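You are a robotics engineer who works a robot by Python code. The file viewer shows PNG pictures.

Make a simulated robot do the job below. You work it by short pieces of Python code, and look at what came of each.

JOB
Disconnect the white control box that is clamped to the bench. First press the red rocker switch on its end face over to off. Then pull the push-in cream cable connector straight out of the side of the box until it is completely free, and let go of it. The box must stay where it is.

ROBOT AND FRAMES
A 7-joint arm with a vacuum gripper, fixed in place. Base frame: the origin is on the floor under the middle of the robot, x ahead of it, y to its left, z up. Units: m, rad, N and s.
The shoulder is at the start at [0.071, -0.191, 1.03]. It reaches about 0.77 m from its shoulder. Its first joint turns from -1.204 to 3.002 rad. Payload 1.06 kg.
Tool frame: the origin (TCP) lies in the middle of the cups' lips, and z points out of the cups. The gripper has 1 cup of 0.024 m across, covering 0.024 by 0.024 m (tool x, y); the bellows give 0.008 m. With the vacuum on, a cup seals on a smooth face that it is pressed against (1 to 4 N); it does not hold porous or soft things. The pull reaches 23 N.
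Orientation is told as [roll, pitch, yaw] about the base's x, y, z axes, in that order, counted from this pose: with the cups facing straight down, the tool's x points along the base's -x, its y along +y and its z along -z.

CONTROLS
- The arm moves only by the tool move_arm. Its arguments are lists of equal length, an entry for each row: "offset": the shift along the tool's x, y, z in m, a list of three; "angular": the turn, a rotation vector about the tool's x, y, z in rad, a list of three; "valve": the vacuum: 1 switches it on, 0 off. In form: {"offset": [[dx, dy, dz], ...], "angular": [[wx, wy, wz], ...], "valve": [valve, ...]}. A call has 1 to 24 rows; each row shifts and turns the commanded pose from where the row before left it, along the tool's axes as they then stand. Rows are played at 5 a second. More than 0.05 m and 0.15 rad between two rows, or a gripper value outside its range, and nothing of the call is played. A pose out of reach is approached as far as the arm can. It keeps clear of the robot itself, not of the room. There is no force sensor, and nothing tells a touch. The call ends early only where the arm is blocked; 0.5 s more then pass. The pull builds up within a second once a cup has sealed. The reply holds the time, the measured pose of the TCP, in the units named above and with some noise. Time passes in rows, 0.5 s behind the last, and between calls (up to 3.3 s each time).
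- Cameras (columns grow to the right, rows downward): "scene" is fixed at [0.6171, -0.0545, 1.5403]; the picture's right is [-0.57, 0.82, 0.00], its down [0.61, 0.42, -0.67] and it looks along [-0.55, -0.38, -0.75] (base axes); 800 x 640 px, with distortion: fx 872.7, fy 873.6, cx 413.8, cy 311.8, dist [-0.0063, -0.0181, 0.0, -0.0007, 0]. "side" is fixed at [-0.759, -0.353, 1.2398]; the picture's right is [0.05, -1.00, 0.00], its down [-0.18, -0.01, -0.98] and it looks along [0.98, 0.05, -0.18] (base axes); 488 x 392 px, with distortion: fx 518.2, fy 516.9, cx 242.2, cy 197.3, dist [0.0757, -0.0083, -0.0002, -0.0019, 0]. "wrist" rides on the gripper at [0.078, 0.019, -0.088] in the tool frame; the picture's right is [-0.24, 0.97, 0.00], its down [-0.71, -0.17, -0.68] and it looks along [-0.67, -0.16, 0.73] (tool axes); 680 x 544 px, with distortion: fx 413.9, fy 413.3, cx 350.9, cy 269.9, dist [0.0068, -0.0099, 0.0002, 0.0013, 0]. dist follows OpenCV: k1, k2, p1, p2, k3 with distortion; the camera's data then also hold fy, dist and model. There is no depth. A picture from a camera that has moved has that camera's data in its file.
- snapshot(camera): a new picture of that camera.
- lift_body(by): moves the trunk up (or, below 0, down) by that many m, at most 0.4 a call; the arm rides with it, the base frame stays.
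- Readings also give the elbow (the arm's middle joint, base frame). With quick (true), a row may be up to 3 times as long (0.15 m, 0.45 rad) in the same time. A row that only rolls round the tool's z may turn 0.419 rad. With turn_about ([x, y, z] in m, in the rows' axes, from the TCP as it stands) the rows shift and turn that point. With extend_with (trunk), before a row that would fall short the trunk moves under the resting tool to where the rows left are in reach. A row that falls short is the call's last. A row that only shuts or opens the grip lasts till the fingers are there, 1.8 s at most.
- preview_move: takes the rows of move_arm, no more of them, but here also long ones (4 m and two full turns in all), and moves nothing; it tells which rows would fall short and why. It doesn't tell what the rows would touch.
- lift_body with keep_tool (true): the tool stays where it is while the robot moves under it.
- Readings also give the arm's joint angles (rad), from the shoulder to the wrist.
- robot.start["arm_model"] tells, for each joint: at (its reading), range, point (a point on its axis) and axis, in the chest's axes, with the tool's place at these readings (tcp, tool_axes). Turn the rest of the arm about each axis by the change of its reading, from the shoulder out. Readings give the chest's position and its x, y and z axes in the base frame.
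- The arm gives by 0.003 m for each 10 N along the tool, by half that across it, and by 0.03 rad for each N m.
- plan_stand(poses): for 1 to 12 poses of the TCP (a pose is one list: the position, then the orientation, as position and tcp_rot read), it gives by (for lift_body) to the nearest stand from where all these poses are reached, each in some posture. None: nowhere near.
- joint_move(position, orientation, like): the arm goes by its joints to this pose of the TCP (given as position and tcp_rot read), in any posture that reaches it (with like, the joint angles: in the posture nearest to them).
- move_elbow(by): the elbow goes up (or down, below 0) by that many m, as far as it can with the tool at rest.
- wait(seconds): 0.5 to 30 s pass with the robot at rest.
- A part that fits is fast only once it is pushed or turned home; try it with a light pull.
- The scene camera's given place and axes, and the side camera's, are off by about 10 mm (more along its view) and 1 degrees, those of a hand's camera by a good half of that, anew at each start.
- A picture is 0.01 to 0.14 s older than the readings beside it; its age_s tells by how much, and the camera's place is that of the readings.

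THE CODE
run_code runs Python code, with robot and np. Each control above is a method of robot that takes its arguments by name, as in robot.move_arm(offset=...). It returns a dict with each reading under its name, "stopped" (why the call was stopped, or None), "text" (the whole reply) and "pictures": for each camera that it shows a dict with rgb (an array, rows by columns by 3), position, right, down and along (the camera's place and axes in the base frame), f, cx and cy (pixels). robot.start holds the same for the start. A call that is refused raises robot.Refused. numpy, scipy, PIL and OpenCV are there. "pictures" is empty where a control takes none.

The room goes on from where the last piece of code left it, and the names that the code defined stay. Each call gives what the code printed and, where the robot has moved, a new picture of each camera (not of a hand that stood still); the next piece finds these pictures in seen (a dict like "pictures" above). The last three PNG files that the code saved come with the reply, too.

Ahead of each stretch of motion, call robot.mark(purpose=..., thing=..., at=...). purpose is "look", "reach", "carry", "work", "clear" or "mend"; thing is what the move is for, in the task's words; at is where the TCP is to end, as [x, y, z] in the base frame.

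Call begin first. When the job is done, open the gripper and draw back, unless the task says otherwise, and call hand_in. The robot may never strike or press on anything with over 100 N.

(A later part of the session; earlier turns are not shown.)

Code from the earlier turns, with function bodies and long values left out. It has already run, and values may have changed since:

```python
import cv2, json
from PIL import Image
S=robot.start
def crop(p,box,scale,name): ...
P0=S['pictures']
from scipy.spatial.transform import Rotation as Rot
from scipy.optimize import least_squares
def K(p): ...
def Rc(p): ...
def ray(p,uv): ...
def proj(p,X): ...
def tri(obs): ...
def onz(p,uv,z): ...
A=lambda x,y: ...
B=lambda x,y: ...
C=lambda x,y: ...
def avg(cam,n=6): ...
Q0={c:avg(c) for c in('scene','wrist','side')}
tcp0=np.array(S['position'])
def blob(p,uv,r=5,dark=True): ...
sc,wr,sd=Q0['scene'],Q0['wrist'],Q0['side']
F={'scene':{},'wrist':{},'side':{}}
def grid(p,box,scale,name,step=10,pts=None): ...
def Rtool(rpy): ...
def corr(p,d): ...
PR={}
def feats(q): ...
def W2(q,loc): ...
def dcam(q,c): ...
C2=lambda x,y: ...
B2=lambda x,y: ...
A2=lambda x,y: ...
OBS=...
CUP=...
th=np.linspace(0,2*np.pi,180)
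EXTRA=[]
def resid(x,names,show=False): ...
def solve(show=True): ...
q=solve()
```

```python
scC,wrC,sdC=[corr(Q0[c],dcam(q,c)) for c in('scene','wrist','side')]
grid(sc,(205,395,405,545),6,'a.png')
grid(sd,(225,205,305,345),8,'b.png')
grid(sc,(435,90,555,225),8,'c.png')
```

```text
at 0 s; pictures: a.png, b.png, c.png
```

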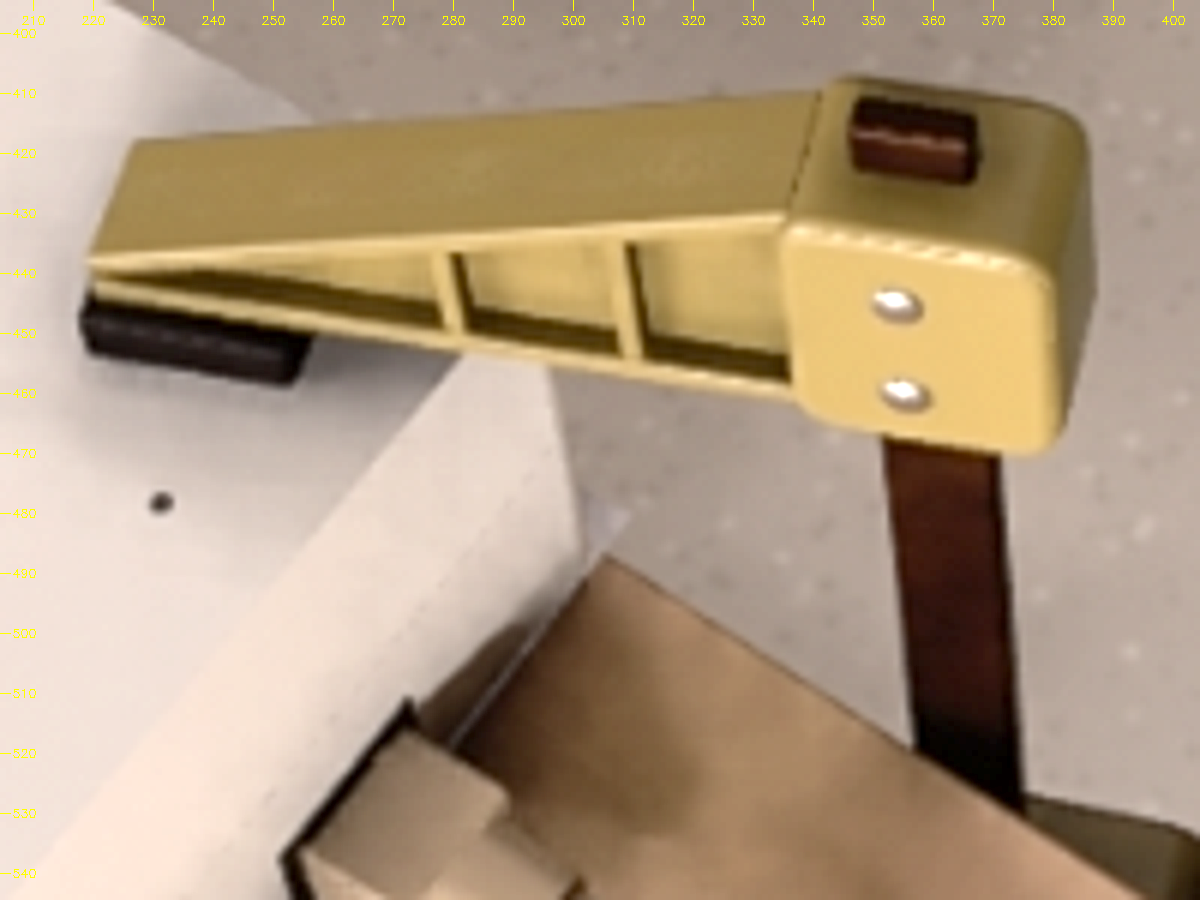

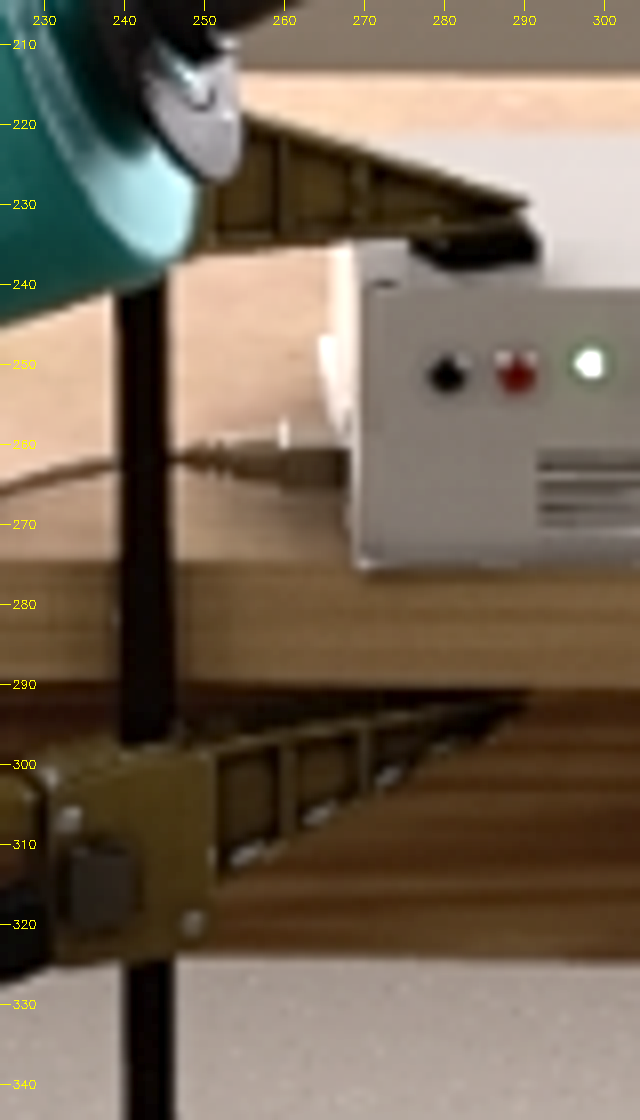

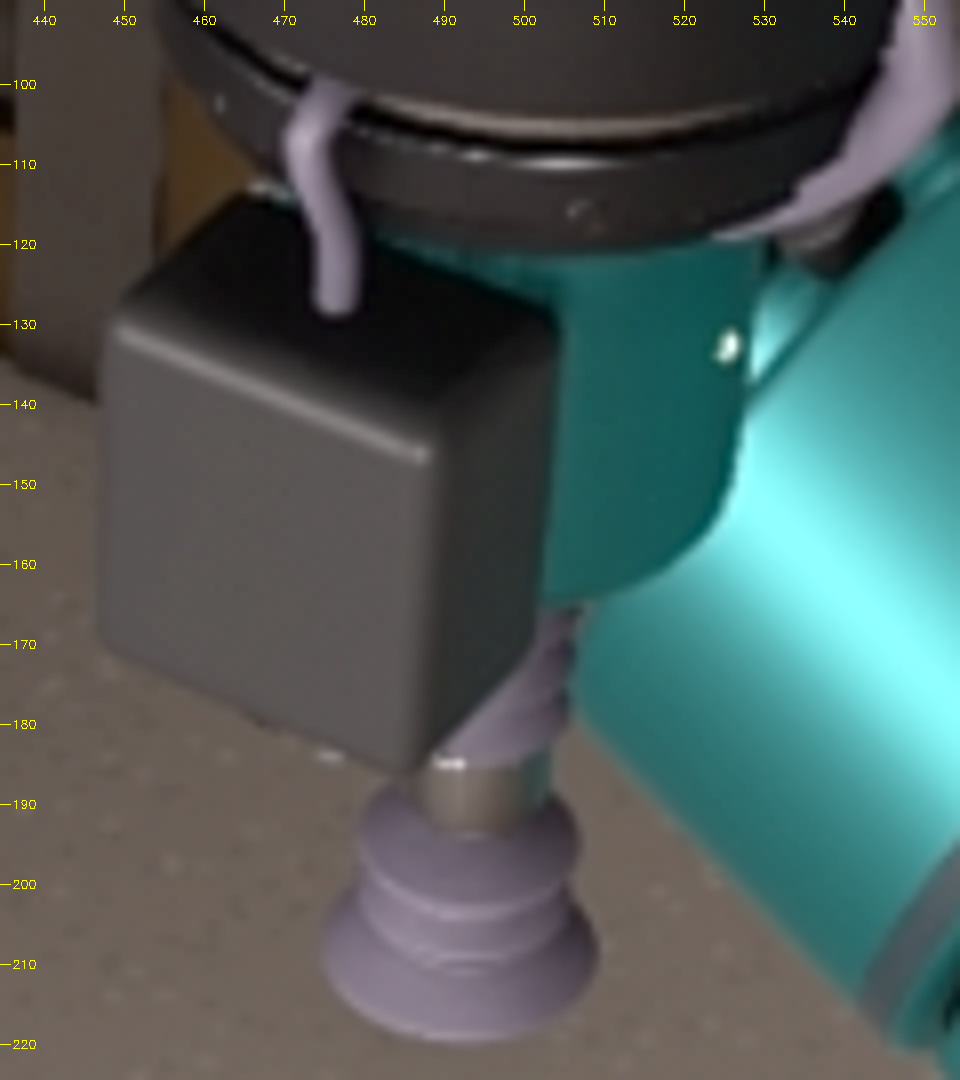

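```python
print('tip far',tri([(scC,(219.5,438)),(wrC,(180+290/3,200+370/3))]))
print('tip near',tri([(scC,(226.7,417.8)),(wrC,(180+247/3,200+335/3)),(sdC,(290.5,230))]))
print('pad',onz(scC,(253.5,458.5),q['bz']),onz(scC,(219,453),q['bz']))
for z in(.947,.95): print('arm bottom far edge',z,onz(scC,(220,443),z),onz(scC,(337,461),z),onz(scC,(380,470),z-.002))
for z in(.975,.98,.985): print('head top',z,[onz(scC,u,z) for u in[(336,432),(380,438),(386,413),(343,407)]])
for x in(.33,.34,.35):
    o,d=ray(sdC,(255,218.5));print(o+d*(x-o[0])/d[0]);o,d=ray(sdC,(242.5,260));print('bar',o+d*(x-o[0])/d[0])
o,d=ray(sdC,(255,274.5));print('bench edge',o+d*(.355-o[0])/d[0])
print('bench edge sc',onz(scC,(305.5,486.5),.855),onz(scC,(540,638),.855))
# valve block: find depth so that it is symmetric in y
for x in(.032,.036,.04,.044):
    out=[]
    for uv in[(448.5,130.5),(488.5,146.5),(446.5,170),(486,186.5)]:
        o,d=ray(scC,uv);out.append(o+d*(tcp0[0]+x-o[0])/d[0]-tcp0)
    print(x,np.array(out).round(3).tolist())
AM=S['arm_model']
def fk(j,chest_p=None,chest_ax=None):
    cp=np.array(S['chest position'] if chest_p is None else chest_p);CA=np.array(S['chest axes'] if chest_ax is None else chest_ax).T
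    R=np.eye(3);t=np.zeros(3);pts=[]
    for i in range(7):
        a=np.array(AM['axis'][i]);a=a/np.linalg.norm(a);p=np.array(AM['point'][i])
        pts.append(cp+CA@(R@p+t))
        Ri=Rot.from_rotvec(a*(j[i]-AM['at'][i])).as_matrix()
        t=R@(p-Ri@p)+t;R=R@Ri
    return cp+CA@(R@np.array(AM['tcp'])+t),CA@R@np.array(AM['tool_axes']).T,np.array(pts)
print(fk(S['joint angles']))
```

```text
tip far (array([ 0.3951, -0.3949,  0.9557]), [array([-0.1, -0.1]), array([ 0.1, -0.1])])
tip near (array([ 0.3775, -0.4031,  0.9546]), [array([0.4, 0.8]), array([-0.8, -0.1]), array([-0. , -0.2])])
pad [ 0.3866 -0.3702  0.9364] [ 0.3985 -0.3966  0.9364]
arm bottom far edge 0.947 [ 0.395  -0.3963  0.947 ] [ 0.3553 -0.3088  0.947 ] [ 0.3418 -0.2768  0.945 ]
arm bottom far edge 0.95 [ 0.3962 -0.3946  0.95  ] [ 0.3566 -0.3075  0.95  ] [ 0.3432 -0.2757  0.948 ]
head top 0.975 [array([ 0.3478, -0.3131,  0.975 ]), array([ 0.3331, -0.282 ,  0.975 ]), array([ 0.3117, -0.2917,  0.975 ]), array([ 0.3262, -0.3229,  0.975 ])]
head top 0.98 [array([ 0.3503, -0.3108,  0.98  ]), array([ 0.3357, -0.2799,  0.98  ]), array([ 0.3145, -0.2895,  0.98  ]), array([ 0.3288, -0.3205,  0.98  ])]
head top 0.985 [array([ 0.3527, -0.3085,  0.985 ]), array([ 0.3382, -0.2779,  0.985 ]), array([ 0.3172, -0.2874,  0.985 ]), array([ 0.3315, -0.3181,  0.985 ])]
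[ 0.33   -0.325   0.9915]
bar [ 0.33   -0.2971  0.8985]
[ 0.34   -0.3247  0.9892]
bar [ 0.34   -0.2966  0.8953]
[ 0.35   -0.3244  0.9869]
bar [ 0.35   -0.2961  0.8922]
bench edge [ 0.355  -0.3235  0.8569]
bench edge sc [ 0.3505 -0.3557  0.855 ] [ 0.3514 -0.1174  0.855 ]
0.032 [[0.032, -0.02, 0.081], [0.032, 0.011, 0.081], [0.032, -0.02, 0.048], [0.032, 0.011, 0.049]]
0.036 [[0.036, -0.017, 0.085], [0.036, 0.013, 0.085], [0.036, -0.018, 0.052], [0.036, 0.013, 0.052]]
0.04 [[0.04, -0.015, 0.088], [0.04, 0.015, 0.088], [0.04, -0.015, 0.056], [0.04, 0.015, 0.056]]
0.044 [[0.044, -0.012, 0.092], [0.044, 0.017, 0.092], [0.044, -0.013, 0.06], [0.044, 0.017, 0.06]]
(array([ 0.1954, -0.2754,  1.1134]), array([[-1.0001,  0.0013, -0.0002],
       [ 0.0012,  1.    ,  0.0005],
       [ 0.0002,  0.0005, -1.0001]]), array([[ 0.0705, -0.1255,  1.0309],
       [ 0.0705, -0.1925,  1.0309],
       [ 0.0552, -0.2757,  1.063 ],
       [ 0.0392, -0.4655,  1.1584],
       [ 0.1058, -0.433 ,  1.2156],
       [ 0.1955, -0.2755,  1.2963],
       [ 0.1955, -0.2755,  1.2413]]))
at 0 s; pictures: none, as the robot has not moved
```

```python
from scipy.spatial.transform import Slerp
cur=dict(p=np.array(S['position']),R=Rtool([0,0,0]))
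def Rz(a): return Rot.from_euler('z',a).as_matrix()
def Ry(a): return Rot.from_euler('y',a).as_matrix()
def Rx(a): return Rot.from_euler('x',a).as_matrix()
D0=np.diag([-1.,1,-1])
def ori(pitch,roll,lean=0,yaw=None):
    # pitch: tool z swung from down toward box +u; lean: top of tool leans to +v; roll about tool z
    y=q['yaw'] if yaw is None else yaw
    return Rz(y)@Rx(-lean)@Ry(-pitch)@D0@Rz(roll)
def rpy(R): return Rot.from_matrix(R@D0).as_euler('xyz')
def rows(poses,valve=0,start=None):
    p,R=(cur['p'],cur['R']) if start is None else start
    off,ang=[],[]
    for p2,R2 in poses:
        off.append((R.T@(p2-p)).tolist());ang.append(Rot.from_matrix(R.T@R2).as_rotvec().tolist());p,R=p2,R2
    v=[valve]*len(off) if np.isscalar(valve) else list(valve)
    return dict(offset=off,angular=ang,valve=v)
def info(r): print(len(r['offset']),'rows, max step',np.linalg.norm(r['offset'],axis=1).max().round(4),np.linalg.norm(r['angular'],axis=1).max().round(3))
def ease(n,k=.15):
    t=(np.arange(n)+.5)/n;v=np.minimum(1,np.minimum(t,1-t)/k*.8+.2);return np.cumsum(v)/v.sum()
def bez(P,s):
    P=[np.array(p,float) for p in P]
    while len(P)>1:P=[a*(1-s)+b*s for a,b in zip(P,P[1:])]
    return P[0]
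d2r=np.pi/180
PITCH=68*d2r; ROLL1=155*d2r
Rp=ori(PITCH,ROLL1)
up=ori(PITCH,np.pi)[:,0]
f=feats(q)
rim=W2(q,(-q['m']-.0075,q['Ov'],q['Ow']-.001))
touch=rim-0.012*up
pre=touch-Rp[:,2]*0.03
print('rim',rim,'touch',touch,'pre',pre,up)
leg1=[(bez([cur['p'],cur['p']+[.06,-.09,-.04],pre-Rp[:,2]*.05+[0,0,.03],pre],s),ori(PITCH*s,ROLL1*s,0,q['yaw']*s)) for s in ease(24,.12)]
r1=rows(leg1);info(r1)
print(robot.preview_move(**r1)['text'])
def iksim(poses,j,cp=None,ca=None):
    j=np.array(j,float);lo,hi=np.array(AM['range']).T;out=[]
    for p,R in poses:
        def fr(x):
            t,Rr,_=fk(x,cp,ca);return np.r_[(t-p)*10,Rot.from_matrix(R.T@Rr).as_rotvec()*2,(x-j)*.02,.002*(x-(lo+hi)/2)]
        j=least_squares(fr,np.clip(j,lo+1e-3,hi-1e-3),bounds=(lo,hi)).x;out.append(j)
    return np.array(out)
J=iksim(leg1,S['joint angles']);print(J[::4],J[-1],fk(J[-1])[2])
Rg=ori(0,235*d2r,10*d2r);pg=W2(q,(q['cu'],q['W']+q['m']+.013,q['cw']))
print(pg,Rg,rpy(Rg))
print(robot.plan_stand(poses=[list(touch)+list(rpy(Rp)),list(pg)+list(rpy(Rg)),list(pg+[0,.05,0])+list(rpy(Rg))])['text'])
```

```text
rim [ 0.3473 -0.4462  0.9098] touch [ 0.3428 -0.4464  0.8987] pre [ 0.315  -0.4478  0.9099] [0.3742 0.0183 0.9272]
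24 rows, max step 0.0159 0.135
every row is in reach
[[ 1.0074  1.96    0.3656  2.1094 -0.7674  2.0071 -2.3893]
 [ 1.4772  1.8128 -0.0658  2.123  -1.0202  2.0071 -2.0898]
 [ 1.9002  2.107  -0.7117  2.1816 -1.1472  1.6091 -1.9566]
 [ 2.029   2.3007 -1.0899  2.2216 -1.2333  1.2101 -1.7113]
 [ 2.1086  2.3994 -1.436   2.2172 -1.2665  0.8246 -1.456 ]
 [ 2.2249  2.4192 -1.7828  2.178  -1.1871  0.4887 -1.2737]] [ 2.3239  2.4199 -1.9501  2.1583 -1.1025  0.3727 -1.2347] [[ 0.0705 -0.1255  1.0309]
 [ 0.0705 -0.1925  1.0309]
 [ 0.0041 -0.2523  1.0171]
 [-0.1316 -0.4119  0.9781]
 [-0.052  -0.4578  0.9605]
 [ 0.1456 -0.4561  0.9785]
 [ 0.1965 -0.4536  0.9578]]
[ 0.4077 -0.3393  0.8771] [[ 0.6122 -0.7906  0.0085]
 [-0.7778 -0.6042 -0.1734]
 [ 0.1422  0.0996 -0.9848]] [0.1008 0.1427 2.2377]
by: 0.0
at 0 s; pictures: scene, wrist, side
```

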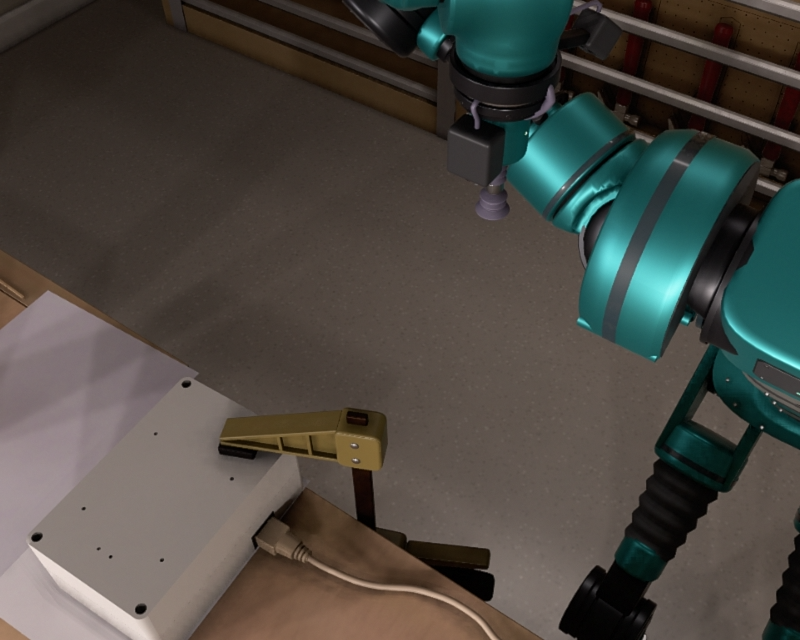

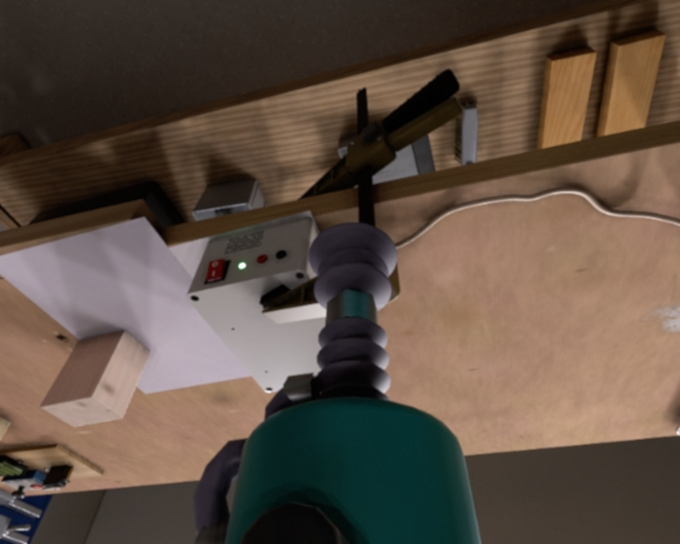

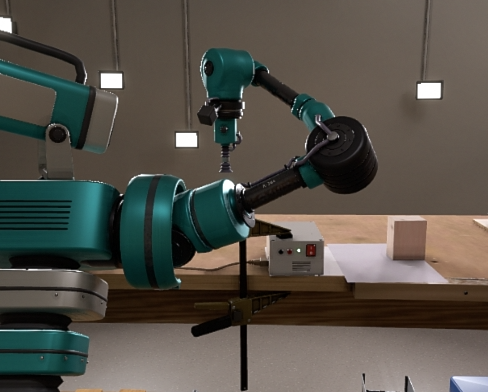

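```python
def cyl(r,z0,z1,n=36,m=6): 
    a=np.linspace(0,2*np.pi,n,endpoint=False);return np.array([[r*np.cos(t),r*np.sin(t),-z] for z in np.linspace(z0,z1,m) for t in a])
def boxp(lo,hi,n=5): return np.array(np.meshgrid(*[np.linspace(a,b,n) for a,b in zip(lo,hi)])).reshape(3,-1).T
Rcam=Rtool(S['tcp_rot']).T@Rc(P0['wrist'])
HAND=dict(cup=cyl(.0122,0,.0,m=1),stalk=cyl(.010,.008,.054),body=cyl(.0205,.054,.099,m=12),flange=cyl(.037,.099,.133),wrist=cyl(.05,.14,.225),
 valve=boxp((-.041,-.016,-.089),(-.02,.016,-.055)),hose=boxp((-.012,-.033,-.076),(.012,-.008,-.04)),
 cam=np.array([.078,.019,-.088])+boxp((-.016,-.016,-.03),(.016,.016,.002))@Rcam.T)
def sdbox(P,c,R,h):
    d=np.abs((P-c)@R)-h;return np.linalg.norm(np.maximum(d,0),axis=1)+np.minimum(d.max(1),0)
def world():
    Rb=Rz(q['yaw']);m=q['m'];ca=np.array([-.406,.914,0]);n=np.array([.914,.406,0]);Rk=np.stack([n,ca,[0,0,1]],1)
    e=np.array([.395,-.396,0])-n*.0105
    W={'box':[(W2(q,(q['L']/2,q['W']/2,-.04)),Rb,np.array([q['L']/2+m,q['W']/2+m,.04]))],
       'bench':[(np.array([.85,-.3,.84]),np.eye(3),np.array([.5,1,.017]))],
       'clamp':[(e+ca*(.008+.016*i)+[0,0,(.936+.961+.0054*i)/2],Rk,np.array([.0105,.008,(.025+.0054*i)/2])) for i in range(6)]+
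               [(e+ca*.114+[0,0,.968],Rk,np.array([.013,.019,.025])),(e+ca*.11+[0,0,.8],Rk,np.array([.004,.008,.2]))]}
    return W
def clear(poses,show=True):
    W=world();out={}
    for i,(p,R) in enumerate(poses):
        for hn,H in HAND.items():
            P=p+H@R.T
            for wn,bs in W.items():
                d=min(sdbox(P,*b).min() for b in bs)
                if d<out.get((hn,wn),(9,))[0]: out[(hn,wn)]=(round(d*1000,1),i) if False else (d,i)
    s=sorted(out.items(),key=lambda kv:kv[1][0])[:7]
    if show: print('; '.join(f'{k[0]}-{k[1]} {v[0]*1000:.1f}@{v[1]}' for k,v in s))
clear(leg1);clear([(touch+Rp[:,2]*.012,Rp)])
for roll in(195,205,215,225,235,245,255):
    R=ori(0,roll*d2r,10*d2r);print(roll,end=': ');clear([(pg+R[:,2]*.004+[0,y,0],R) for y in(0,.015,.03,.045)])
```

```text
cup-box 35.3@23; stalk-box 43.5@23; cup-bench 57.4@23; stalk-bench 65.6@23; cup-clamp 69.9@23; hose-box 74.1@23; stalk-clamp 77.1@23
cup-box -3.7@0; stalk-box 4.6@0; cup-bench 25.9@0; stalk-bench 31.8@0; hose-box 35.1@0; body-box 43.3@0; cup-clamp 50.7@0
195: valve-clamp -3.6@0; cup-box 0.3@0; body-box 1.6@0; flange-clamp 3.8@0; stalk-box 3.9@0; valve-box 11.7@0; wrist-clamp 13.4@0
205: valve-clamp -1.1@0; cup-box 0.3@0; body-box 1.6@0; flange-clamp 3.8@0; stalk-box 3.9@0; wrist-clamp 13.4@0; cup-bench 14.1@0
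215: cup-box 0.3@0; body-box 1.6@0; valve-clamp 2.7@0; flange-clamp 3.8@0; stalk-box 3.9@0; wrist-clamp 13.4@0; cup-bench 14.1@0
225: cup-box 0.3@0; body-box 1.6@0; flange-clamp 3.8@0; stalk-box 3.9@0; valve-clamp 7.3@0; wrist-clamp 13.4@0; cup-bench 14.1@0
235: cup-box 0.3@0; body-box 1.6@0; flange-clamp 3.8@0; stalk-box 3.9@0; valve-clamp 11.5@0; wrist-clamp 13.4@0; cup-bench 14.1@0
245: cup-box 0.3@0; body-box 1.6@0; flange-clamp 3.8@0; stalk-box 3.9@0; hose-box 11.9@0; wrist-clamp 13.4@0; cup-bench 14.1@0
255: cup-box 0.3@0; body-box 1.6@0; flange-clamp 3.8@0; stalk-box 3.9@0; cam-clamp 6.5@2; hose-box 9.9@0; wrist-clamp 13.4@0
at 0 s; pictures: none, as the robot has not moved
```

```python
LOG=[]
def go(poses,valve=0,**kw):
    r=rows(poses,valve);info(r)
    res=robot.move_arm(**r,**kw)
    cur['p'],cur['R']=np.array(poses[-1][0]),poses[-1][1]
    LOG.append(res);print(res['text'])
    print('err mm',((np.array(res['position'])-cur['p'])*1000).round(1),'rot',Rot.from_matrix(Rtool(res['tcp_rot'])@cur['R'].T).as_rotvec().round(3))
    return res
robot.mark(purpose='reach',thing='red rocker switch',at=pre.round(4).tolist())
res1=go(leg1)
```

```text
24 rows, max step 0.0159 0.135
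time_s: 5.2
position: [0.3143, -0.4473, 0.9097]
tcp_rot: [0.804, 0.999, -2.203]
joint angles: [2.424, 2.442, -1.967, 2.142, -1.218, 0.457, -1.15]
elbow: [-0.1301, -0.4053, 0.9574]
joints allow a turn about the tool's z of: [6.109, -1.92]
trunk travel left (down, up): [-0.325, 0.167]
chest position: [0.0534, -0.0003, 1.0457]
chest axes: [[0.8564, 0.0, -0.5163], [0.0, 1.0, 0.0], [0.5163, 0.0, 0.8564]]
err mm [-0.7  0.5 -0.2] rot [ 0.002  0.001 -0.001]
at 5 s; pictures: scene, wrist, side
```

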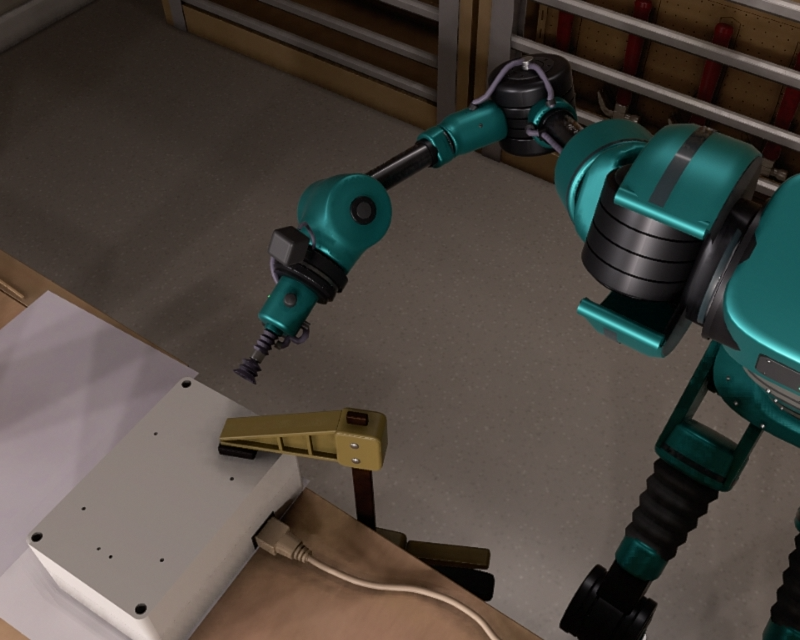

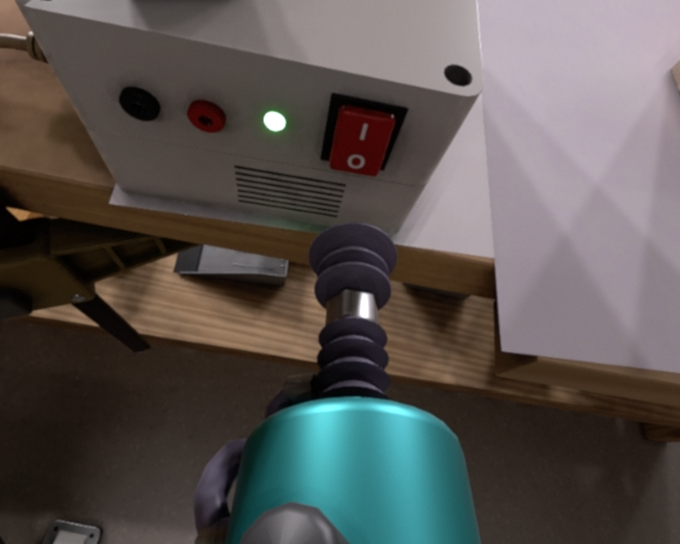

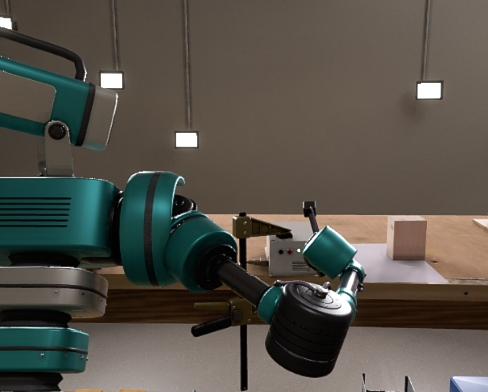

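```python
def avgp(cam,n=6):
    rs=[robot.snapshot(camera=cam) for i in range(n)];ps=[r['pictures'][cam] for r in rs]
    p=dict(ps[-1]);p['rgb']=np.mean([k['rgb'].astype(float) for k in ps],0).round().astype(np.uint8)
    p['position']=np.mean([k['position'] for k in ps],0)
    R=Rot.from_matrix(np.array([Rc(k) for k in ps])).mean().as_matrix();p['right'],p['down'],p['along']=R.T
    if 'position' in rs[0]:
        p['tcp']=np.mean([r['position'] for r in rs],0);p['Rt']=Rot.from_matrix(np.array([Rtool(r['tcp_rot']) for r in rs])).mean().as_matrix()
        p['sd']=np.std([r['position'] for r in rs],0)
    return p
Q1={c:avgp(c) for c in('scene','wrist','side')}
print(Q1['wrist'].get('tcp'),Q1['wrist'].get('sd'))
w1=Q1['wrist'];w1C=corr(w1,dcam(q,'wrist'))
f=feats(q)
grid(w1,(250,50,490,240),5,'a.png',pts=proj(w1C,[W2(q,f[n]) for n in('NR','O','I','led')]))
t1,R1=Q1['wrist'].get('tcp',cur['p']),Q1['wrist'].get('Rt',cur['R'])
ring=lambda t,R,r=.0125,z=0:t+np.stack([r*np.cos(th[::6]),r*np.sin(th[::6]),0*th[::6]+z],1)@R.T
s1C=corr(Q1['scene'],dcam(q,'scene'))
grid(Q1['scene'],(220,270,340,395),9,'b.png',pts=np.r_[proj(s1C,ring(t1,R1)),proj(s1C,ring(t1,R1,.0205,-.054))])
grid(Q1['side'],(220,195,340,285),10,'c.png')
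```

```text
None None
at 5 s; pictures: a.png, b.png, c.png
```

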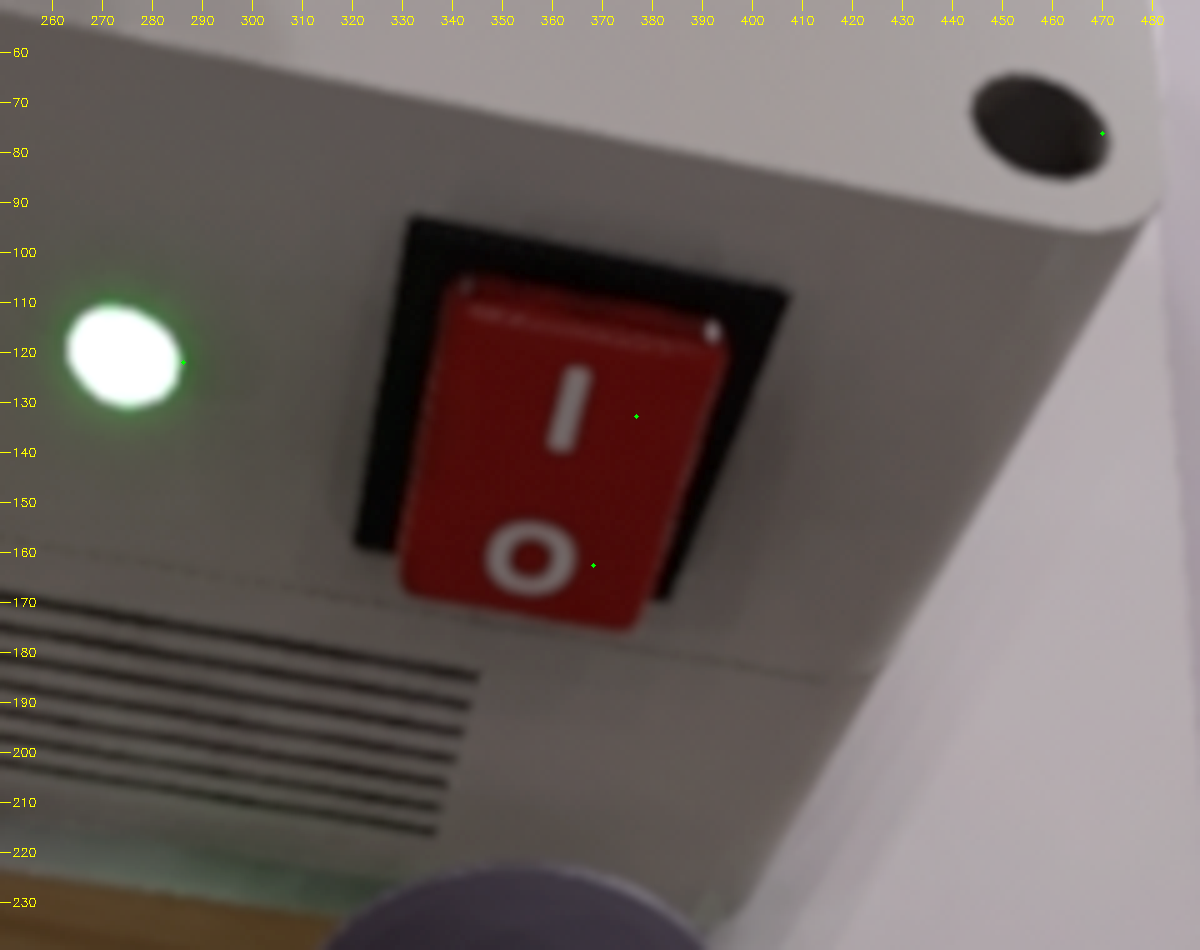

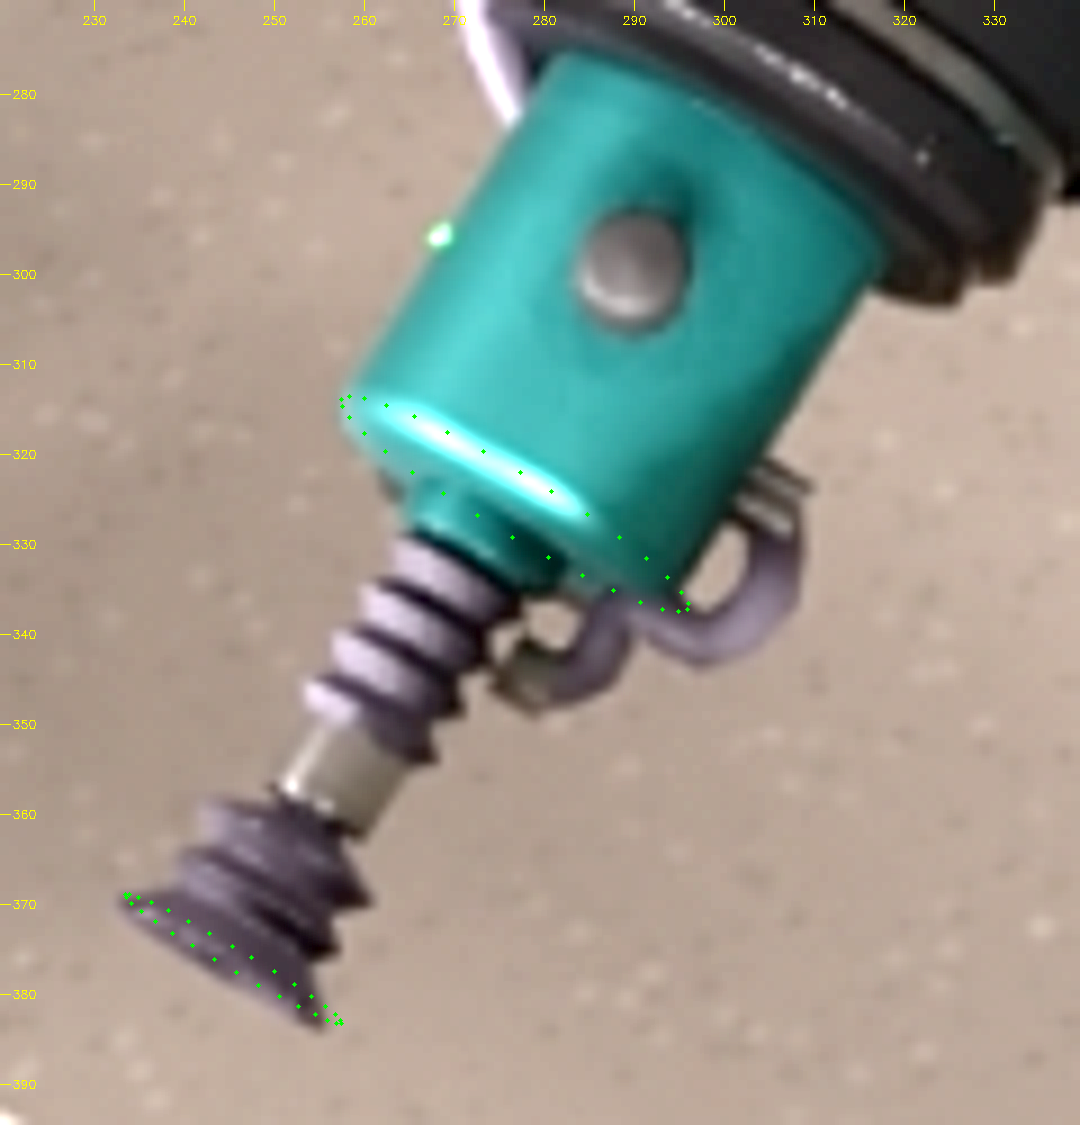

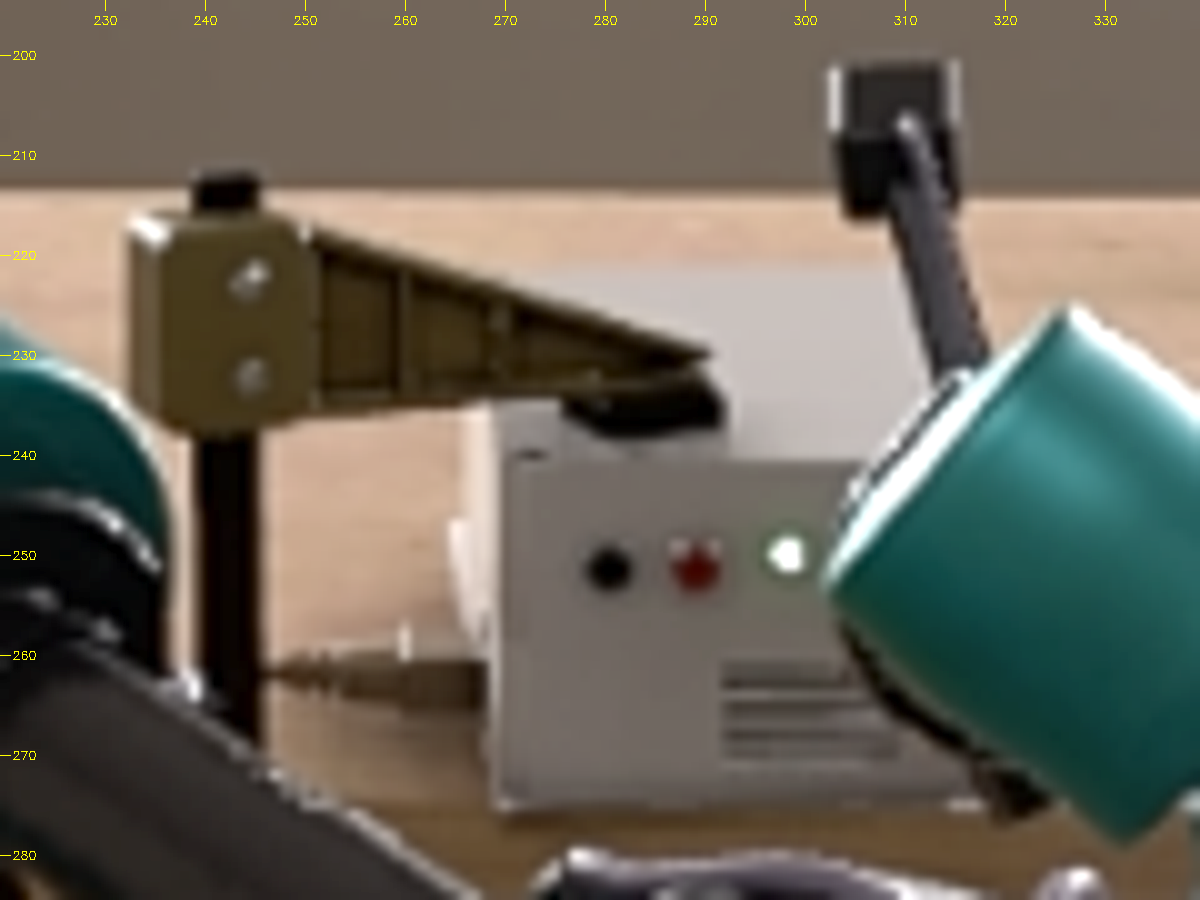

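```python
Rt0=Rtool(S['tcp_rot']);mount_p=Rt0.T@(P0['wrist']['position']-tcp0);print(mount_p)
def tcp_of(p):
    Rt=Rc(p)@Rcam.T;return p['position']-Rt@mount_p,Rt
t1,R1=tcp_of(w1);print(t1,res1['position'],tcp_of(Q0['wrist'])[0],[robot.snapshot(camera='wrist')['pictures']['wrist']['position'] for i in range(3)])
G=lambda x,y:((x+.5)/5-.5+250,(y+.5)/5-.5+50)
OBS+=[('wrist',w1,'NR',G(1040,127),1.),('wrist',w1,'led',G(124,356),1.5),('wrist',w1,'O',G(530,558),1.),('wrist',w1,'I',G(569,408),1.)]
_feats=feats
def feats(q):
    f=_feats(q);m=q['m']
    f.update(bzTL=(-m-.001,q['Ov']+q['bzw'],q['bzt']),bzTR=(-m-.001,q['Ov']-q['bzw'],q['bzt']),bzBL=(-m-.001,q['Ov']+q['bzw'],q['bzb']),bzBR=(-m-.001,q['Ov']-q['bzw'],q['bzb']),
      red=(-m-q['ju'],q['redv'],q['jw']),blk=(-m-q['ju'],q['blkv'],q['jw']))
    return f
PR.update(bzw=(.011,1),bzt=(-.006,1),bzb=(-.034,1),ju=(.003,.003),redv=(.07,1),blkv=(.09,1),jw=(-.022,1))
OBS+=[('wrist',w1,'bzTL',G(408,213),1.),('wrist',w1,'bzTR',G(793,291),1.),('wrist',w1,'bzBL',G(353,547),1.),('wrist',w1,'bzBR',G(668,602),1.),
 ('wrist',wr,'bzTR',B2(262,697),.8),('wrist',wr,'bzTL',B2(555,628),.8),('wrist',wr,'bzBL',B2(652,348),.8)]
OBS+=[('wrist',w1,'red',(206,118.5),1.5),('wrist',wr,'red',B(369,314),.7),('side',sd,'red',C2(655,200),.7)]
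CUP+=[('scene',Q1['scene'],t1,R1,dict(l=220+117/9-.5,r=220+331/9-.5,b=270+1031/9-.5))]
q=solve()
grid(w1,(0,0,200,220),5,'a.png',pts=proj(corr(w1,dcam(q,'wrist')),[W2(q,feats(q)[n]) for n in('NL','root','cON','cOF','red')]))
```

```text
[ 0.0784  0.02   -0.0891]
[ 0.3157 -0.4458  0.9074] [0.3143, -0.4473, 0.9097] [ 0.1967 -0.2747  1.1122] [array([ 0.2625, -0.4329,  1.0146]), array([ 0.2625, -0.4329,  1.0146]), array([ 0.2625, -0.4329,  1.0146])]
scene NR [-0.  -0.1]
scene FR [ 0.  -0.2]
scene FL [-0.   0.1]
scene h1 [ 0.1 -0. ]
scene h2 [-0.   0.1]
wrist NR [0.5 0.3]
wrist FR [-0.1  0.2]
wrist NL [-0.  -0.3]
wrist h1 [-0.   0.2]
wrist h2 [-0.1 -0.2]
wrist led [ 0. -0.]
side led [ 0. -0.]
side NR [ 0.2 -0.1]
side NL [-0.   0.3]
side O [-0.1 -0. ]
side I [-0.4 -0.1]
wrist O [0.1 0. ]
wrist I [ 0.1 -0. ]
scene cWN [-0.9 -0.2]
scene cWF [0.  0.5]
scene cON [-0.3 -0. ]
scene cOF [-0.2  0.4]
scene cOFb [ 0.3 -0.2]
scene root [ 1.1 -1.3]
side root [0.8 0.3]
side cON [-0.1 -0.2]
side cONb [-0.   0.3]
wrist NR [0.1 0. ]
wrist led [ 0.1 -0. ]
wrist O [0.4 0.2]
wrist I [0.4 0.2]
wrist bzTL [0.4 0.2]
wrist bzTR [0.3 0. ]
wrist bzBL [-0.9 -0.3]
wrist bzBR [-0.5 -0.1]
wrist bzTR [-0.1 -0.1]
wrist bzTL [0. 0.]
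wrist bzBL [-0.6 -0.2]
wrist red [-0.1 -0.7]
wrist red [-0.2 -0.3]
side red [0.1 0.4]
cup wrist [-0.2 -0.1  0.1]
cup scene [ 0.1 -0.1 -0.1]
cup side [ 0.3  0.2 -0.3]
cup scene [-0.   0.1  0.3]
scene0=-0.0017±0.0040, scene1=0.0020±0.0028, scene2=-0.0023±0.0032, scene3=-0.0125±0.0039, scene4=0.0028±0.0057, scene5=-0.0058±0.0025, side0=0.0057±0.0053, side1=-0.0034±0.0056, side2=0.0117±0.0060, side3=-0.0028±0.0054, side4=-0.0031±0.0051, side5=0.0164±0.0057, wrist0=-0.0018±0.0003, wrist1=0.0014±0.0006, wrist2=0.0027±0.0012, wrist3=-0.0003±0.0023, wrist4=0.0047±0.0018, wrist5=0.0001±0.0041, bx=0.3637±0.0008, by=-0.4646±0.0004, bz=0.9356±0.0007, yaw=0.0515±0.0045, L=0.1672±0.0007, W=0.1048±0.0004, H=0.0780±0.0500, m=0.0079±0.0006, h1u=0.0513±0.0004, h1v=0.0122±0.0004, h2u=0.1315±0.0006, h2v=0.0124±0.0004, ledv=0.0488±0.0005, ledw=-0.0206±0.0008, ledu=0.0014±0.0008, Ov=0.0229±0.0003, Ow=-0.0246±0.0008, Ou=0.0076±0.0006, Iw=-0.0140±0.0008, Iu=0.0053±0.0007, cu=0.0501±0.0006, cw=-0.0586±0.0012, cW=0.0224±0.0007, cL=0.0201±0.0006, cH=0.0140±0.0013, cr=0.0468±0.0011, R=0.0125±0.0001, cup_dz=0.0002±0.0006, bzw=0.0109±0.0002, bzt=-0.0065±0.0006, bzb=-0.0344±0.0008, ju=0.0021±0.0010, redv=0.0689±0.0005, blkv=0.0900±1.0000, jw=-0.0239±0.0010
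NR [ 0.3637 -0.4646  0.9356]
FR [ 0.5307 -0.456   0.9356]
NL [ 0.3583 -0.3599  0.9356]
FL [ 0.5253 -0.3513  0.9356]
h1 [ 0.4142 -0.4497  0.9356]
h2 [ 0.4943 -0.4455  0.9356]
led [ 0.3519 -0.4163  0.915 ]
O [ 0.347  -0.4425  0.911 ]
I [ 0.3494 -0.4424  0.9215]
cWN [ 0.3967 -0.349   0.877 ]
cWF [ 0.419  -0.3479  0.877 ]
cON [ 0.3957 -0.3299  0.877 ]
cOF [ 0.418  -0.3288  0.877 ]
cOFb [ 0.418  -0.3288  0.863 ]
cONb [ 0.3957 -0.3299  0.863 ]
root [ 0.4055 -0.3028  0.87  ]
cC [ 0.4074 -0.3394  0.877 ]
bzTL [ 0.3531 -0.4313  0.9291]
bzTR [ 0.3542 -0.453   0.9291]
bzBL [ 0.3531 -0.4313  0.9012]
bzBR [ 0.3542 -0.453   0.9012]
red [ 0.3502 -0.3963  0.9117]
blk [ 0.3491 -0.3752  0.9117]
at 5 s; pictures: a.png
```

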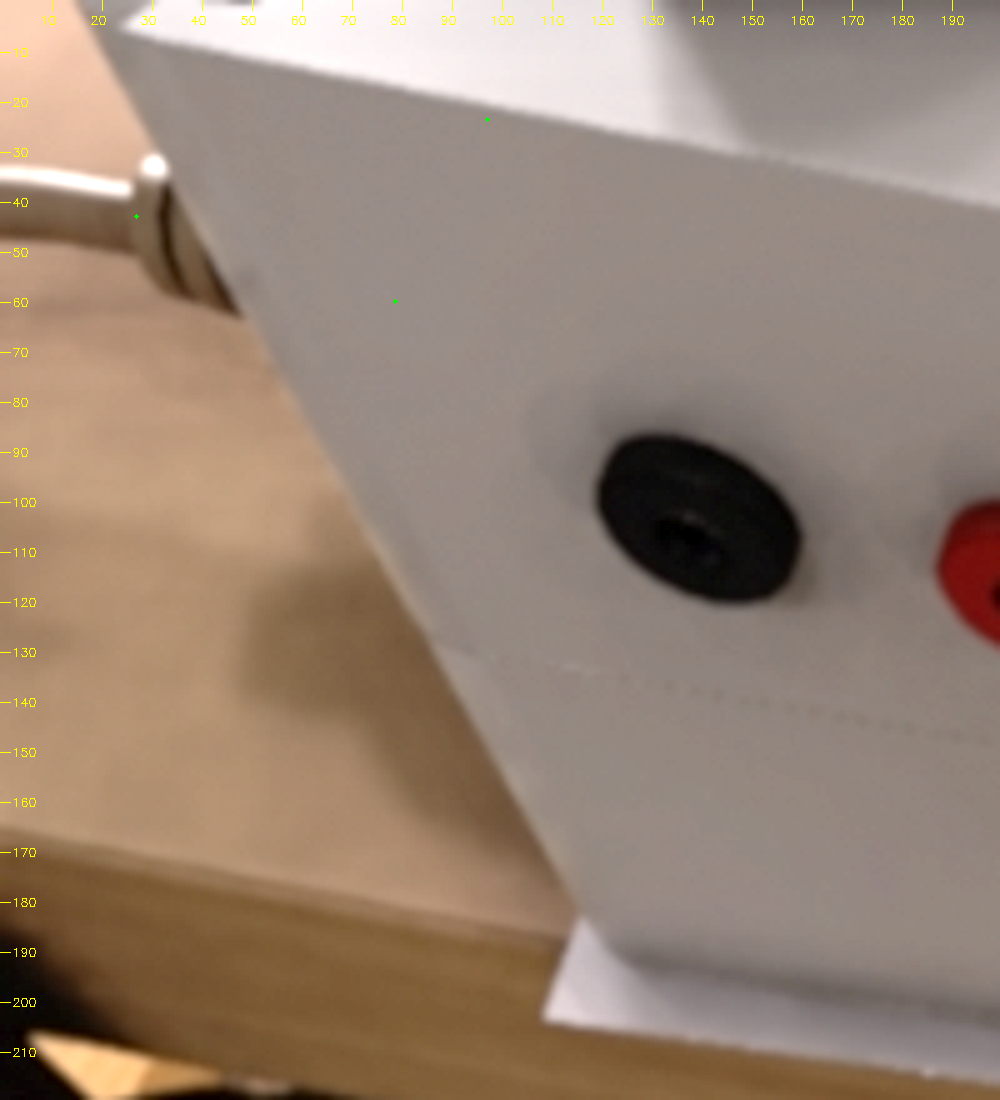

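```python
for nm,p,t,r in[('start',P0['wrist'],S['position'],S['tcp_rot']),('startsnap',Q0['wrist'],S['position'],S['tcp_rot']),('res1',res1['pictures']['wrist'],res1['position'],res1['tcp_rot']),('snap1',w1,res1['position'],res1['tcp_rot'])]:
    R=Rtool(r);print(nm,p['position'],R.T@(p['position']-t),(R.T@Rc(p)).T.round(4).tolist())
print('cmd',cur['R'].T@(w1['position']-cur['p']),(cur['R'].T@Rc(w1)).T.round(4).tolist())
print(robot.snapshot(camera='wrist')['text'])
print(fk(res1['joint angles'],res1['chest position'],res1['chest axes'])[0])
```

```text
Traceback (most recent call last):
  File "code13", line 2, in <module>
    for nm,p,t,r in[('start',P0['wrist'],S['position'],S['tcp_rot']),('startsnap',Q0['wrist'],S['position'],S['tcp_rot']),('res1',res1['pictures']['wrist'],res1['position'],res1['tcp_rot']),('snap1',w1,res1['position'],res1['tcp_rot'])]:
                                                                                                                                  ~~~~~~~~~~~~~~~~^^^^^^^^^
KeyError: 'wrist'
at 5 s; pictures: none, as the robot has not moved
```

```python
for nm,p,t,r in[('start',P0['wrist'],S['position'],S['tcp_rot']),('startsnap',Q0['wrist'],S['position'],S['tcp_rot']),('seen',seen['wrist'],res1['position'],res1['tcp_rot']),('snap1',w1,res1['position'],res1['tcp_rot'])]:
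    R=Rtool(r);print(nm,p['position'],R.T@(p['position']-t),(R.T@Rc(p)).T.round(4).tolist())
print('cmd',cur['R'].T@(w1['position']-cur['p']),(cur['R'].T@Rc(w1)).T.round(4).tolist())
print(robot.snapshot(camera='wrist')['text'])
print(fk(res1['joint angles'],res1['chest position'],res1['chest axes'])[0])
```

```text
start [ 0.1181 -0.2549  1.2012] [ 0.0784  0.02   -0.0891] [[-0.2363, 0.9717, 0.0006], [-0.7087, -0.1718, -0.6843], [-0.6648, -0.1622, 0.7291]]
startsnap [ 0.1181 -0.2549  1.2012] [ 0.0784  0.02   -0.0891] [[-0.2363, 0.9717, 0.0006], [-0.7087, -0.1718, -0.6843], [-0.6648, -0.1622, 0.7291]]
seen [ 0.2625 -0.4329  1.0146] [ 0.0779  0.0175 -0.0867] [[-0.2338, 0.9723, -0.0038], [-0.7071, -0.1727, -0.6858], [-0.6674, -0.1577, 0.7278]]
snap1 [ 0.2625 -0.4329  1.0146] [ 0.0779  0.0175 -0.0867] [[-0.2338, 0.9723, -0.0038], [-0.7071, -0.1727, -0.6858], [-0.6674, -0.1577, 0.7278]]
cmd [ 0.0778  0.017  -0.0872] [[-0.2361, 0.9717, -0.0037], [-0.706, -0.1742, -0.6864], [-0.6676, -0.1595, 0.7272]]
taken
[ 0.3151 -0.4478  0.9098]
at 5 s; pictures: none, as the robot has not moved
```

```python
mount_p=np.array([.078,.019,-.088])
Rcam=Rot.from_matrix(np.array([Rcam,cur['R'].T@Rc(w1)])).mean().as_matrix()
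ST={}  # stop -> (p,R)
def add_stop(k,p,R,sp=.0007,sr=.002):
    ST[k]=(np.array(p),R)
    for i in range(6): PR[f's{k}_{i}']=(0,sp if i<3 else sr)
def stop(q,k):
    p,R=ST[k];d=np.array([q[f's{k}_{i}'] for i in range(6)]);return p+d[:3],Rot.from_rotvec(d[3:]).as_matrix()@R
def camq(q,c,p):
    if c=='wrist':
        t,R=stop(q,p['k']);p=dict(p);p['position']=t+R@mount_p;p['right'],p['down'],p['along']=(R@Rcam).T
    return corr(p,dcam(q,c))
add_stop(0,(tcp0+tcp_of(Q0['wrist'])[0])/2,Rtool([.001,-.001,0]),.0008)
add_stop(1,cur['p']*.6+.2*np.array(res1['position'])+.2*tcp_of(w1)[0],cur['R'])
wr['k']=0;w1['k']=1
CUP=[(c,p,0 if i<3 else 1,o) for i,(c,p,t,R,o) in enumerate(CUP)]
def resid(x,names,show=False):
    q=dict(zip(names,x));f=feats(q);r=[];cache={}
    def cq(c,p):
        if id(p) not in cache: cache[id(p)]=camq(q,c,p)
        return cache[id(p)]
    for c,p,n,uv,s in OBS:
        e=proj(cq(c,p),W2(q,f[n]))[0]-uv
        if show and np.abs(e/s).max()>1: print(c,p.get('k'),n,e.round(1))
        r+=list(e/s)
    for c,p,k,o in CUP:
        t,R=stop(q,k)
        pts=t+(np.stack([q['R']*np.cos(th),q['R']*np.sin(th),0*th+q['cup_dz']],1))@R.T
        uv=proj(cq(c,p),pts);e=dict(l=uv[:,0].min(),r=uv[:,0].max(),t=uv[:,1].min(),b=uv[:,1].max())
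        ee=[(e[k]-v) for k,v in o.items()]
        if show: print('cup',c,np.round(ee,1))
        r+=[v/.6 for v in ee]
    for fn in EXTRA: r+=list(fn(q))
    r+=[(q[n]-PR[n][0])/PR[n][1] for n in names]
    return np.array(r)
q=solve()
print(stop(q,1)[0],cur['p'])
```

```text
scene None root [ 1.2 -1.4]
cup wrist [-0.1  0.  -0. ]
cup scene [ 0.1 -0.1  0.1]
cup side [ 0.2  0.  -0.2]
cup scene [-0.2  0.1  0. ]
scene0=0.0009±0.0041, scene1=0.0041±0.0030, scene2=-0.0025±0.0040, scene3=-0.0077±0.0040, scene4=-0.0009±0.0058, scene5=0.0009±0.0032, side0=0.0024±0.0052, side1=-0.0020±0.0055, side2=0.0082±0.0066, side3=-0.0004±0.0053, side4=0.0003±0.0050, side5=0.0112±0.0057, wrist0=-0.0002±0.0004, wrist1=0.0015±0.0006, wrist2=0.0014±0.0013, wrist3=-0.0018±0.0031, wrist4=-0.0038±0.0033, wrist5=-0.0014±0.0043, bx=0.3625±0.0010, by=-0.4662±0.0008, bz=0.9377±0.0009, yaw=0.0489±0.0047, L=0.1674±0.0009, W=0.1052±0.0005, H=0.0780±0.0500, m=0.0073±0.0006, h1u=0.0514±0.0005, h1v=0.0123±0.0004, h2u=0.1315±0.0008, h2v=0.0124±0.0004, ledv=0.0489±0.0005, ledw=-0.0209±0.0008, ledu=0.0017±0.0008, Ov=0.0228±0.0004, Ow=-0.0249±0.0008, Ou=0.0078±0.0006, Iw=-0.0144±0.0008, Iu=0.0054±0.0007, cu=0.0504±0.0006, cw=-0.0590±0.0012, cW=0.0224±0.0007, cL=0.0200±0.0006, cH=0.0141±0.0013, cr=0.0467±0.0012, R=0.0125±0.0001, cup_dz=-0.0000±0.0006, bzw=0.0109±0.0002, bzt=-0.0069±0.0006, bzb=-0.0350±0.0008, ju=0.0025±0.0009, redv=0.0690±0.0006, blkv=0.0900±1.0000, jw=-0.0241±0.0010, s0_0=-0.0000±0.0007, s0_1=0.0002±0.0007, s0_2=-0.0000±0.0007, s0_3=-0.0004±0.0019, s0_4=-0.0001±0.0019, s0_5=0.0002±0.0019, s1_0=-0.0000±0.0007, s1_1=-0.0002±0.0007, s1_2=0.0000±0.0007, s1_3=0.0003±0.0020, s1_4=-0.0001±0.0020, s1_5=-0.0002±0.0020
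NR [ 0.3625 -0.4662  0.9377]
FR [ 0.5297 -0.458   0.9377]
NL [ 0.3574 -0.3611  0.9377]
FL [ 0.5246 -0.3529  0.9377]
h1 [ 0.4132 -0.4514  0.9377]
h2 [ 0.4933 -0.4474  0.9377]
led [ 0.3512 -0.4178  0.9168]
O [ 0.3463 -0.4441  0.9127]
I [ 0.3487 -0.444   0.9233]
cWN [ 0.3961 -0.3508  0.8787]
cWF [ 0.4184 -0.3497  0.8787]
cON [ 0.3952 -0.3318  0.8787]
cOF [ 0.4175 -0.3307  0.8787]
cOFb [ 0.4175 -0.3307  0.8646]
cONb [ 0.3952 -0.3318  0.8646]
root [ 0.4051 -0.3047  0.8716]
cC [ 0.4068 -0.3413  0.8787]
bzTL [ 0.3526 -0.4329  0.9308]
bzTR [ 0.3536 -0.4547  0.9308]
bzBL [ 0.3526 -0.4329  0.9026]
bzBR [ 0.3536 -0.4547  0.9026]
red [ 0.3494 -0.3977  0.9136]
blk [ 0.3483 -0.3768  0.9136]
[ 0.3149 -0.4476  0.9096] [ 0.315  -0.4478  0.9099]
at 5 s; pictures: none, as the robot has not moved
```

```python
rim=W2(q,(-q['m']-q['Ou']-.0003,q['Ov'],q['Ow']-.001))
touch=rim-0.012*up; az=Rp[:,2]
p0=cur['p'].copy();near=touch-az*.005
poses=[(bez([p0,near-az*.012,near],s),Rp) for s in(.2,.5,.8,1)]
robot.mark(purpose='work',thing='red rocker switch',at=(touch+az*.009).round(4).tolist())
poses+=[(touch+az*d,Rp) for d in(-.001,.002,.005,.007,.009)]
res2=go(poses)
w=robot.snapshot(camera='wrist')['pictures']['wrist']
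grid(w,(230,110,490,350),4,'a.png')
```

```text
9 rows, max step 0.007 0.0
time_s: 7.4
position: [0.3482, -0.4443, 0.8959]
tcp_rot: [0.807, 0.994, -2.202]
joint angles: [2.393, 2.297, -2.023, 2.098, -1.29, 0.33, -1.045]
elbow: [-0.1002, -0.4348, 0.971]
joints allow a turn about the tool's z of: [6.283, -1.92]
trunk travel left (down, up): [-0.33, 0.163]
chest position: [0.0532, -0.0004, 1.0456]
chest axes: [[0.8565, 0.0, -0.5162], [0.0, 1.0, 0.0001], [0.5162, -0.0001, 0.8565]]
err mm [-1.6 -0.3 -1.3] rot [-0.003  0.003 -0.002]
at 7 s; pictures: scene, wrist, side, a.png
```

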